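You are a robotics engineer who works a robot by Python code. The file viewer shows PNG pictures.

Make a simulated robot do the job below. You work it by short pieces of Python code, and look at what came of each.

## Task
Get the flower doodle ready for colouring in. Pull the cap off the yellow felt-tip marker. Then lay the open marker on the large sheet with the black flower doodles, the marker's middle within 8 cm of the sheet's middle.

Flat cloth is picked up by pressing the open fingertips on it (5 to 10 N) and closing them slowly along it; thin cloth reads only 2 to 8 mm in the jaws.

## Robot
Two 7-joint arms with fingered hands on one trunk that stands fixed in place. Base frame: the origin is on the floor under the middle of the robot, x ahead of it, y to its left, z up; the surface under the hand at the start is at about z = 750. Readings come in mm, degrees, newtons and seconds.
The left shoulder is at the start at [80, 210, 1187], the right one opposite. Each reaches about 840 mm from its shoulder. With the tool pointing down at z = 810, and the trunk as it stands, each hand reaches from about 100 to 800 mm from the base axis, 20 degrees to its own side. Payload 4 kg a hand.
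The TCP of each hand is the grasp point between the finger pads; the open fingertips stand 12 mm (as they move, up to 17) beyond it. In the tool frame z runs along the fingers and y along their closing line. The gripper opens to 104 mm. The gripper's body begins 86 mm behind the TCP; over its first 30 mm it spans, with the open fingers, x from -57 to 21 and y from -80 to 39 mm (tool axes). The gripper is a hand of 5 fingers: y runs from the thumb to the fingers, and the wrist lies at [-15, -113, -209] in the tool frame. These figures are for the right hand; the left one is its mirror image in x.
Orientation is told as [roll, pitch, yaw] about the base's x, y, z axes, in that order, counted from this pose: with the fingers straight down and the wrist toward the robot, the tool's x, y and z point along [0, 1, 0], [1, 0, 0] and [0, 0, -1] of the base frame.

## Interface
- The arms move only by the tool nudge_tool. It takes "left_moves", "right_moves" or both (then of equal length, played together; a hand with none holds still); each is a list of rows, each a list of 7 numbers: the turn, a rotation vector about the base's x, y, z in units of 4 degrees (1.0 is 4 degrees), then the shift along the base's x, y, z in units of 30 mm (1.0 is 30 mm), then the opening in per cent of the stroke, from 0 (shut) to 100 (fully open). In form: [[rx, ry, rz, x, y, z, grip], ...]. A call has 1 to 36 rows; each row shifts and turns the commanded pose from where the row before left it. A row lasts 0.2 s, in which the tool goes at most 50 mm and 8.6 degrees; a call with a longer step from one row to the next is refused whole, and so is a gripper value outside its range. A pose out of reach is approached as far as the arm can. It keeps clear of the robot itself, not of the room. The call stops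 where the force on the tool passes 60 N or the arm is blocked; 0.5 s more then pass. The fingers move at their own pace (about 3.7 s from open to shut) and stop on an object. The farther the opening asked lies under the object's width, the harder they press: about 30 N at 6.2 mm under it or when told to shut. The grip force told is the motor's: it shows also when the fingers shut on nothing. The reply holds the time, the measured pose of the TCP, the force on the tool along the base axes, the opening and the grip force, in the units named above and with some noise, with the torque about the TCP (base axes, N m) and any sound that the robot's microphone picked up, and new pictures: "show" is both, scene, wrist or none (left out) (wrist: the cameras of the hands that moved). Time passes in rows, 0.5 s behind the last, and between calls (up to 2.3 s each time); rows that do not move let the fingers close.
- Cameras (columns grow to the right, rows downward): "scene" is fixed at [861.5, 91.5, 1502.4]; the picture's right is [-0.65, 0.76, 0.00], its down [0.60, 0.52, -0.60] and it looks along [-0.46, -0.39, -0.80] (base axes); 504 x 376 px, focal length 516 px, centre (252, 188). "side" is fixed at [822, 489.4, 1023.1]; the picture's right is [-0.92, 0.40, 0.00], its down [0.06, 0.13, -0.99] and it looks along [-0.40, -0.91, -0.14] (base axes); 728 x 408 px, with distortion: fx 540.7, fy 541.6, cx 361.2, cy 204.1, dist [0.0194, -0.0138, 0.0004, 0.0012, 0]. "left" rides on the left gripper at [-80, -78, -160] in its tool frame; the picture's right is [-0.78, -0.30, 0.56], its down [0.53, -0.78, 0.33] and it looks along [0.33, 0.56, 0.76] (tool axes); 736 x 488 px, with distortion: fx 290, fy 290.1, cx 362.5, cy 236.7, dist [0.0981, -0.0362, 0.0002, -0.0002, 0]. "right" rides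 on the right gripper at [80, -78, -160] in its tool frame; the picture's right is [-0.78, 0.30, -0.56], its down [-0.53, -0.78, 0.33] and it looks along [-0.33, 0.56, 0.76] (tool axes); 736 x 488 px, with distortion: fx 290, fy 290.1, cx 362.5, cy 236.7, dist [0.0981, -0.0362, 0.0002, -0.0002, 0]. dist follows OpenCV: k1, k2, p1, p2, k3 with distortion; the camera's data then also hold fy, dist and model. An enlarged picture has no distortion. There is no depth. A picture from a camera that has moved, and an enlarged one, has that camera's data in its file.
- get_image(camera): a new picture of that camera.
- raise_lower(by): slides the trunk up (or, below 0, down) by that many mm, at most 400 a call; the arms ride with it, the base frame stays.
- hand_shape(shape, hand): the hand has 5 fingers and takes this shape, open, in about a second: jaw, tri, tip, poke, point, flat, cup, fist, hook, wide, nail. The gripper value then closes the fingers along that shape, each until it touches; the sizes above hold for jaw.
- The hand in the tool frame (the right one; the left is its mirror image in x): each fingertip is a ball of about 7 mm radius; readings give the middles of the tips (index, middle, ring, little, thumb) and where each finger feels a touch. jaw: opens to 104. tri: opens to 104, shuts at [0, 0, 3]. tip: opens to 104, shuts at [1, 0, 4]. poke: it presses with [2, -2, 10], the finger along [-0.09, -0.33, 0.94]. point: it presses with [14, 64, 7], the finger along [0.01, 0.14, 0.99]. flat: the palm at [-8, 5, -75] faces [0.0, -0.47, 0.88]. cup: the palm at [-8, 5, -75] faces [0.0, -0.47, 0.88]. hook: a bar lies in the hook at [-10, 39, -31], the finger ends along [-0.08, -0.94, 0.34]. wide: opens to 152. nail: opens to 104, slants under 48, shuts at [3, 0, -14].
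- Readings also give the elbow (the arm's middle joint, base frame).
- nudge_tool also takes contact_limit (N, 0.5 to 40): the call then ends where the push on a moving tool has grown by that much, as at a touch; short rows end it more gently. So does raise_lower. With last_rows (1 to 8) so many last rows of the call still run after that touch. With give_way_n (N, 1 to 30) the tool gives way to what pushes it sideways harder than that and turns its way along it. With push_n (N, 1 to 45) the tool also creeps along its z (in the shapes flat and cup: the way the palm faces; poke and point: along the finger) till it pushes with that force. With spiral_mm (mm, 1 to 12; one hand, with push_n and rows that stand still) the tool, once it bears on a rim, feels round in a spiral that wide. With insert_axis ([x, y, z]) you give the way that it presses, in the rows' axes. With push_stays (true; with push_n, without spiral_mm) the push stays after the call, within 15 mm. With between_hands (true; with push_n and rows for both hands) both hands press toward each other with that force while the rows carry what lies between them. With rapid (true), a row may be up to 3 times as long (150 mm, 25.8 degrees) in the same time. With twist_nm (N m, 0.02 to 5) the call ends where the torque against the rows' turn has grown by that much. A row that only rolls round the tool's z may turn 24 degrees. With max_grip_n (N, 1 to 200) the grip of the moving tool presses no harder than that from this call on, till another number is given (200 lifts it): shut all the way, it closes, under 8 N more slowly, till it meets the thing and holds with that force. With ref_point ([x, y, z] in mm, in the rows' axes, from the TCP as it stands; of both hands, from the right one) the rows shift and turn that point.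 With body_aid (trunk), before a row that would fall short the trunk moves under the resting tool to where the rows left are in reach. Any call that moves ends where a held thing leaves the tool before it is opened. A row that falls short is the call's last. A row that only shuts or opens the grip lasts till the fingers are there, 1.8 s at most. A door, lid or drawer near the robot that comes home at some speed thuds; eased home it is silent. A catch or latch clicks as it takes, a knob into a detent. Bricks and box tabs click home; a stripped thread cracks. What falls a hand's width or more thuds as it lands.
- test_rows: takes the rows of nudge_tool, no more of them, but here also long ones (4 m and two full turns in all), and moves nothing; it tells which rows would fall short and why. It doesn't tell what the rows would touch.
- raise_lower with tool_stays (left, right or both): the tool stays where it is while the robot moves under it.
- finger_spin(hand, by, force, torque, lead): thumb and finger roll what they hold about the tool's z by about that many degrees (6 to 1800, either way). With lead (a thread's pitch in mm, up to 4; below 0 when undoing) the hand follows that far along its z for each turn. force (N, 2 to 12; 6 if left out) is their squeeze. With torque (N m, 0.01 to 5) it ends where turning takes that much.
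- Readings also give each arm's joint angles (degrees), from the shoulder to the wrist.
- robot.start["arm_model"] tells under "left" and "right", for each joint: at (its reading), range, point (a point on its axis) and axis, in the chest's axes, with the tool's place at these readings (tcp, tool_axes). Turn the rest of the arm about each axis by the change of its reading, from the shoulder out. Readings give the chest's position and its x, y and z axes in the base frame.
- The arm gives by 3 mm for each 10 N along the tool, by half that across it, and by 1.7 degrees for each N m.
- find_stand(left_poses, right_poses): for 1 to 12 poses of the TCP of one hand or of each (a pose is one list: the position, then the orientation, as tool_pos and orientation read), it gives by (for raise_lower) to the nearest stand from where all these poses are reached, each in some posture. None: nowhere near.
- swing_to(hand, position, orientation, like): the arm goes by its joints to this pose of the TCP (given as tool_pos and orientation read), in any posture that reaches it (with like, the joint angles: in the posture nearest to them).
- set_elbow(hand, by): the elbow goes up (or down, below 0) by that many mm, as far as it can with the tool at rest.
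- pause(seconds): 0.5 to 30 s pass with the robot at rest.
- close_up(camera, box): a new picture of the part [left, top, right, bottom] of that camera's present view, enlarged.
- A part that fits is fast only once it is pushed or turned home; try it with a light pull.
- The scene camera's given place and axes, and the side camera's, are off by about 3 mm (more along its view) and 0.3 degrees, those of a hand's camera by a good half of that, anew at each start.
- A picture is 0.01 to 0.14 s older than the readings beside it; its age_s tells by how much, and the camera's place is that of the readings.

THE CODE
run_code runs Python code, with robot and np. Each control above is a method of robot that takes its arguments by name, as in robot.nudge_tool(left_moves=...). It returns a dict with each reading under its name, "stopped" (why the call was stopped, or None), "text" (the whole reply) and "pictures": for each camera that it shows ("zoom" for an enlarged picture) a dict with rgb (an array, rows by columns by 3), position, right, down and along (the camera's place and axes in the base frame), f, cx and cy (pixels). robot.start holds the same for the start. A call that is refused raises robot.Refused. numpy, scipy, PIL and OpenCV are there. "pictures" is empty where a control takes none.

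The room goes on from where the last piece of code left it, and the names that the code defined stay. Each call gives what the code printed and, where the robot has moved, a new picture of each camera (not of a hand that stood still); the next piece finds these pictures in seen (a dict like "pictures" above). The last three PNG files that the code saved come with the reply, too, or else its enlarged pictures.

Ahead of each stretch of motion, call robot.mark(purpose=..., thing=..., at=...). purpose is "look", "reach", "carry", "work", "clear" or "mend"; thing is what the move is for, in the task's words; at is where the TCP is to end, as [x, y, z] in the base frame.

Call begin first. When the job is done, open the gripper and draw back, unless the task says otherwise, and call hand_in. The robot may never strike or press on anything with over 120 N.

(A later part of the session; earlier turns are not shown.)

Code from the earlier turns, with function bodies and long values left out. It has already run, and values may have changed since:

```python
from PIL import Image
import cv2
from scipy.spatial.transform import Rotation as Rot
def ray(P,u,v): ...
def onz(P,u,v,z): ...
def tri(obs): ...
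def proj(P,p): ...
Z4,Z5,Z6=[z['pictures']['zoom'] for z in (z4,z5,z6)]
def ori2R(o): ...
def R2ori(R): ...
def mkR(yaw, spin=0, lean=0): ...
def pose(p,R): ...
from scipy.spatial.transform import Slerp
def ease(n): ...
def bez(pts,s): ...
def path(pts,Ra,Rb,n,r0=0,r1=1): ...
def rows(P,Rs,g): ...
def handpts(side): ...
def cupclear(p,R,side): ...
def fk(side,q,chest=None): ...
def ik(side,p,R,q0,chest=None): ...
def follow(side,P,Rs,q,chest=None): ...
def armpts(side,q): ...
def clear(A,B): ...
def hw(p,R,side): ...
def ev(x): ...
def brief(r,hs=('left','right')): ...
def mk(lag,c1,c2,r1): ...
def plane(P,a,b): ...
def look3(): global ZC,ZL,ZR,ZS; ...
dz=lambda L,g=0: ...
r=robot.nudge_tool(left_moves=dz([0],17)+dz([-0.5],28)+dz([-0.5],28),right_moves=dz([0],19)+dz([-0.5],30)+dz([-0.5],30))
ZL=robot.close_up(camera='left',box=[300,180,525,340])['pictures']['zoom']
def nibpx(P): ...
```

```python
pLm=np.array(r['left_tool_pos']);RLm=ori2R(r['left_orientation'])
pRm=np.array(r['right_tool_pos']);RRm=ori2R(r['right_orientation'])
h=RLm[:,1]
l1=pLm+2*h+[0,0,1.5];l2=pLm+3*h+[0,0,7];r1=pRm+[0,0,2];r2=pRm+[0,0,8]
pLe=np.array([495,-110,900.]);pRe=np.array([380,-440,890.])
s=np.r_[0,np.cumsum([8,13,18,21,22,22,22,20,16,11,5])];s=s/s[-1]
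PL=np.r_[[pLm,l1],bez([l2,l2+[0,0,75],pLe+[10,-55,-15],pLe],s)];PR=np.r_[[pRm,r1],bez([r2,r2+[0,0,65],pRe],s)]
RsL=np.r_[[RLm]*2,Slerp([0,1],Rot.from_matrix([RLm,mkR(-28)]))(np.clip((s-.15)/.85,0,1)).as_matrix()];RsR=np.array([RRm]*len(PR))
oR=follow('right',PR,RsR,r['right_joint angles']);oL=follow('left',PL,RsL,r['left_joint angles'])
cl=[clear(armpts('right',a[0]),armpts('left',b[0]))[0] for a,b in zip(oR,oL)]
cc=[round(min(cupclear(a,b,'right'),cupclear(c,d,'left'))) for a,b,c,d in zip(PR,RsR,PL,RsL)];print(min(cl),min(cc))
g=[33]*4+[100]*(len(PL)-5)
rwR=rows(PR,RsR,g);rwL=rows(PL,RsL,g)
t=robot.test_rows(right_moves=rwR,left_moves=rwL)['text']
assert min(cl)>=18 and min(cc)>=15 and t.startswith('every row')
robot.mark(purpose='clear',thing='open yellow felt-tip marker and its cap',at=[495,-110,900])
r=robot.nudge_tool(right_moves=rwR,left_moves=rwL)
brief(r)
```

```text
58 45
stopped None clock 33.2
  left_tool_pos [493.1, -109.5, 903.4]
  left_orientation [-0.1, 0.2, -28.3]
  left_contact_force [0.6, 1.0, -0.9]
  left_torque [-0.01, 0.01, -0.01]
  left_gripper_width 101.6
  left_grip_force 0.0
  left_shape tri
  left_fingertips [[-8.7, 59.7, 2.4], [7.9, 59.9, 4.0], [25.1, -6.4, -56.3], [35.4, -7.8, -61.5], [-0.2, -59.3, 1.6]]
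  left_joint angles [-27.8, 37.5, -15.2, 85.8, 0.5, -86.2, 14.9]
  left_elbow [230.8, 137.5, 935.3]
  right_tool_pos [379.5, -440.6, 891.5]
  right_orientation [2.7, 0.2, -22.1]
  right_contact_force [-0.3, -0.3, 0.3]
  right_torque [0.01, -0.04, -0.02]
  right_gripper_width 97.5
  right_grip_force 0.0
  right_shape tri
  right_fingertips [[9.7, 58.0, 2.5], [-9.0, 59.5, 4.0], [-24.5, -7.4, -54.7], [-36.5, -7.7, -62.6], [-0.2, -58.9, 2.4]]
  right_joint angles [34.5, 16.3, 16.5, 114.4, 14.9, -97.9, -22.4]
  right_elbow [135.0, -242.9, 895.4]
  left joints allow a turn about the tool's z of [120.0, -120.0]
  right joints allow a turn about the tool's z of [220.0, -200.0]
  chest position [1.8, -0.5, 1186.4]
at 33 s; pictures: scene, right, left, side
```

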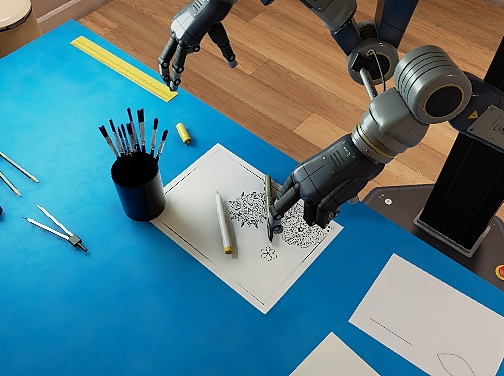

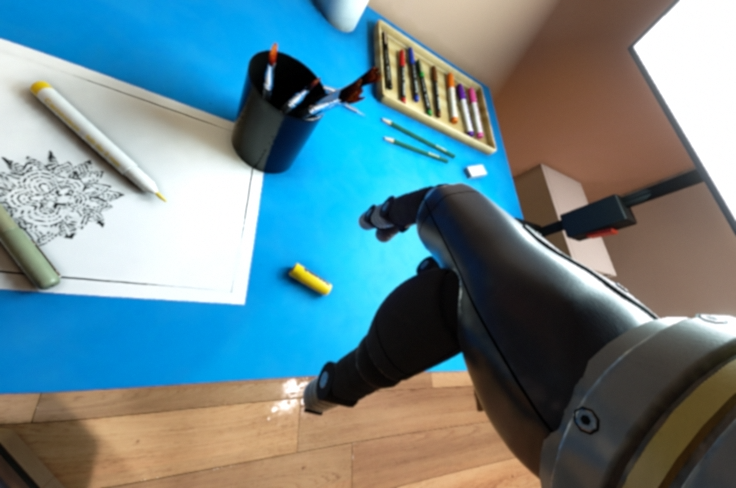

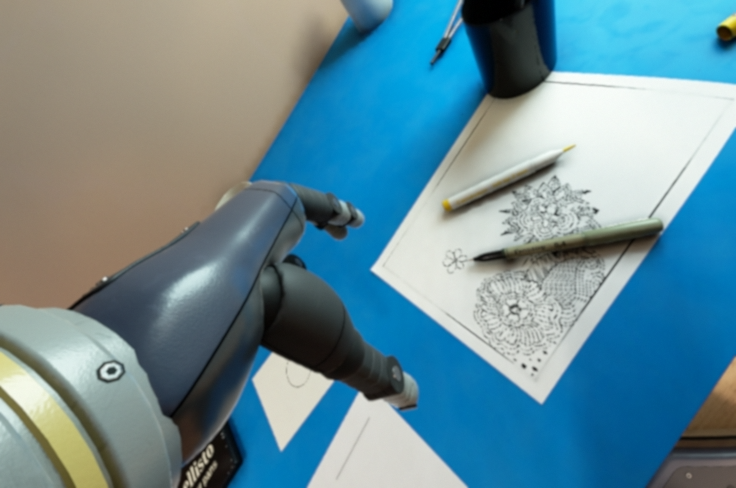

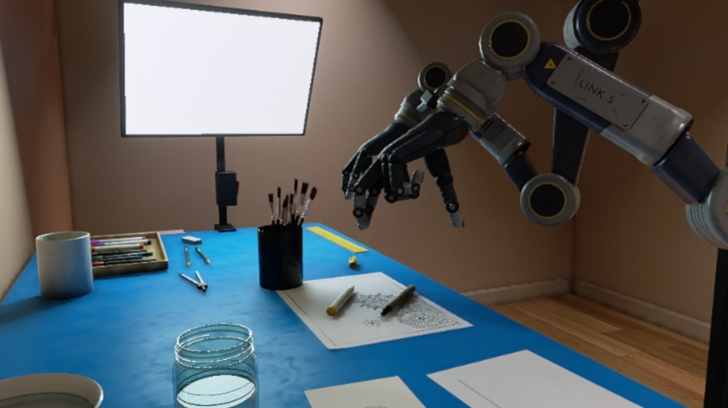

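```python
nib,e=tri([(seen['left'],575,146),(seen['right'],165,200),(seen['scene'],217,190)]);print(nib,e)
tl,e=tri([(seen['left'],444,206),(seen['right'],35,87),(seen['scene'],228.5,252),(seen['side'],331,311)]);print(tl,e)
c1,_=tri([(seen['scene'],265.5,313),(seen['left'],370,269),(seen['side'],332,349)]);c3,_=tri([(seen['scene'],218,143),(seen['right'],245,304),(seen['side'],381,272)])
print(c1,c3,'offset',np.linalg.norm(((nib+tl)-(c1+c3))[:2]/2))
z=robot.close_up(camera='scene',box=[100,100,360,320])['pictures']['zoom']
print(proj(z,nib),proj(z,tl))
im=Image.new('RGB',(1008,376));im.paste(Image.fromarray(Z4['rgb']),(0,0));im.paste(Image.fromarray(z['rgb']),(504,0));im.save('a.png')
Image.fromarray(robot.get_image(camera='right')['pictures']['right']['rgb']).save('b.png')
```

```text
[ 480.8  -317.61  759.72] [1.3  1.52 1.35]
[ 560.92 -215.22  758.57] [2.25 3.89 2.67 0.98]
[ 603.19 -102.71  754.33] [ 391.86 -399.34  750.67] offset 27.94584929826936
[230.69 154.68] [251.74 261.28]
at 36 s; pictures: a.png, b.png
```

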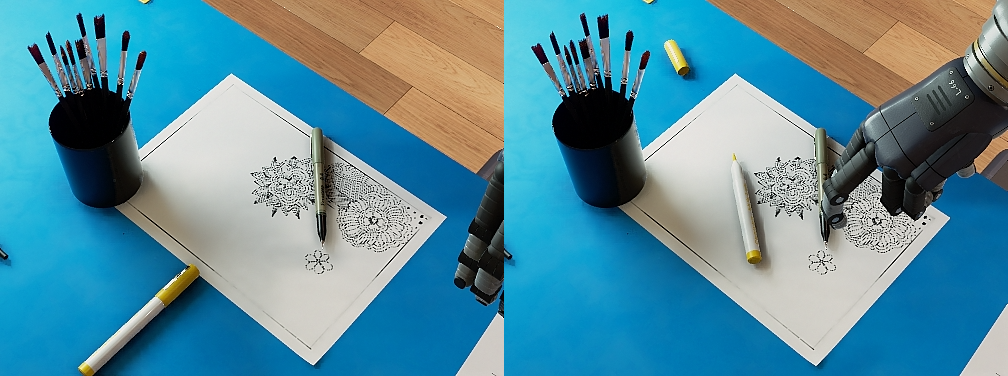

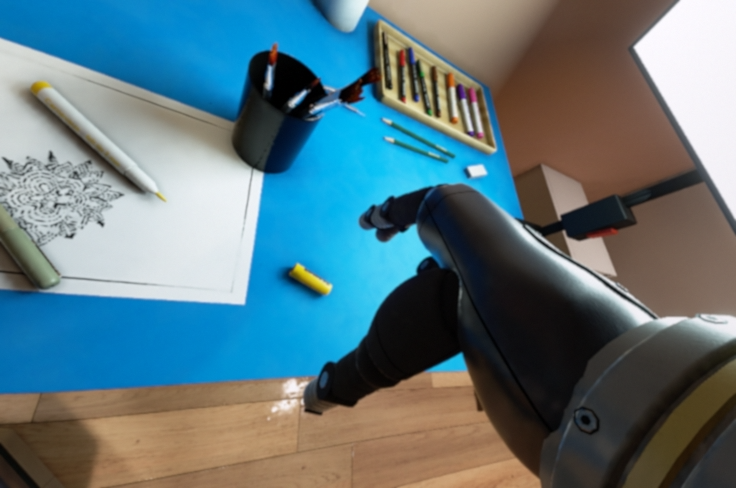

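Request:
hand_in()

```text
Handed in.
```

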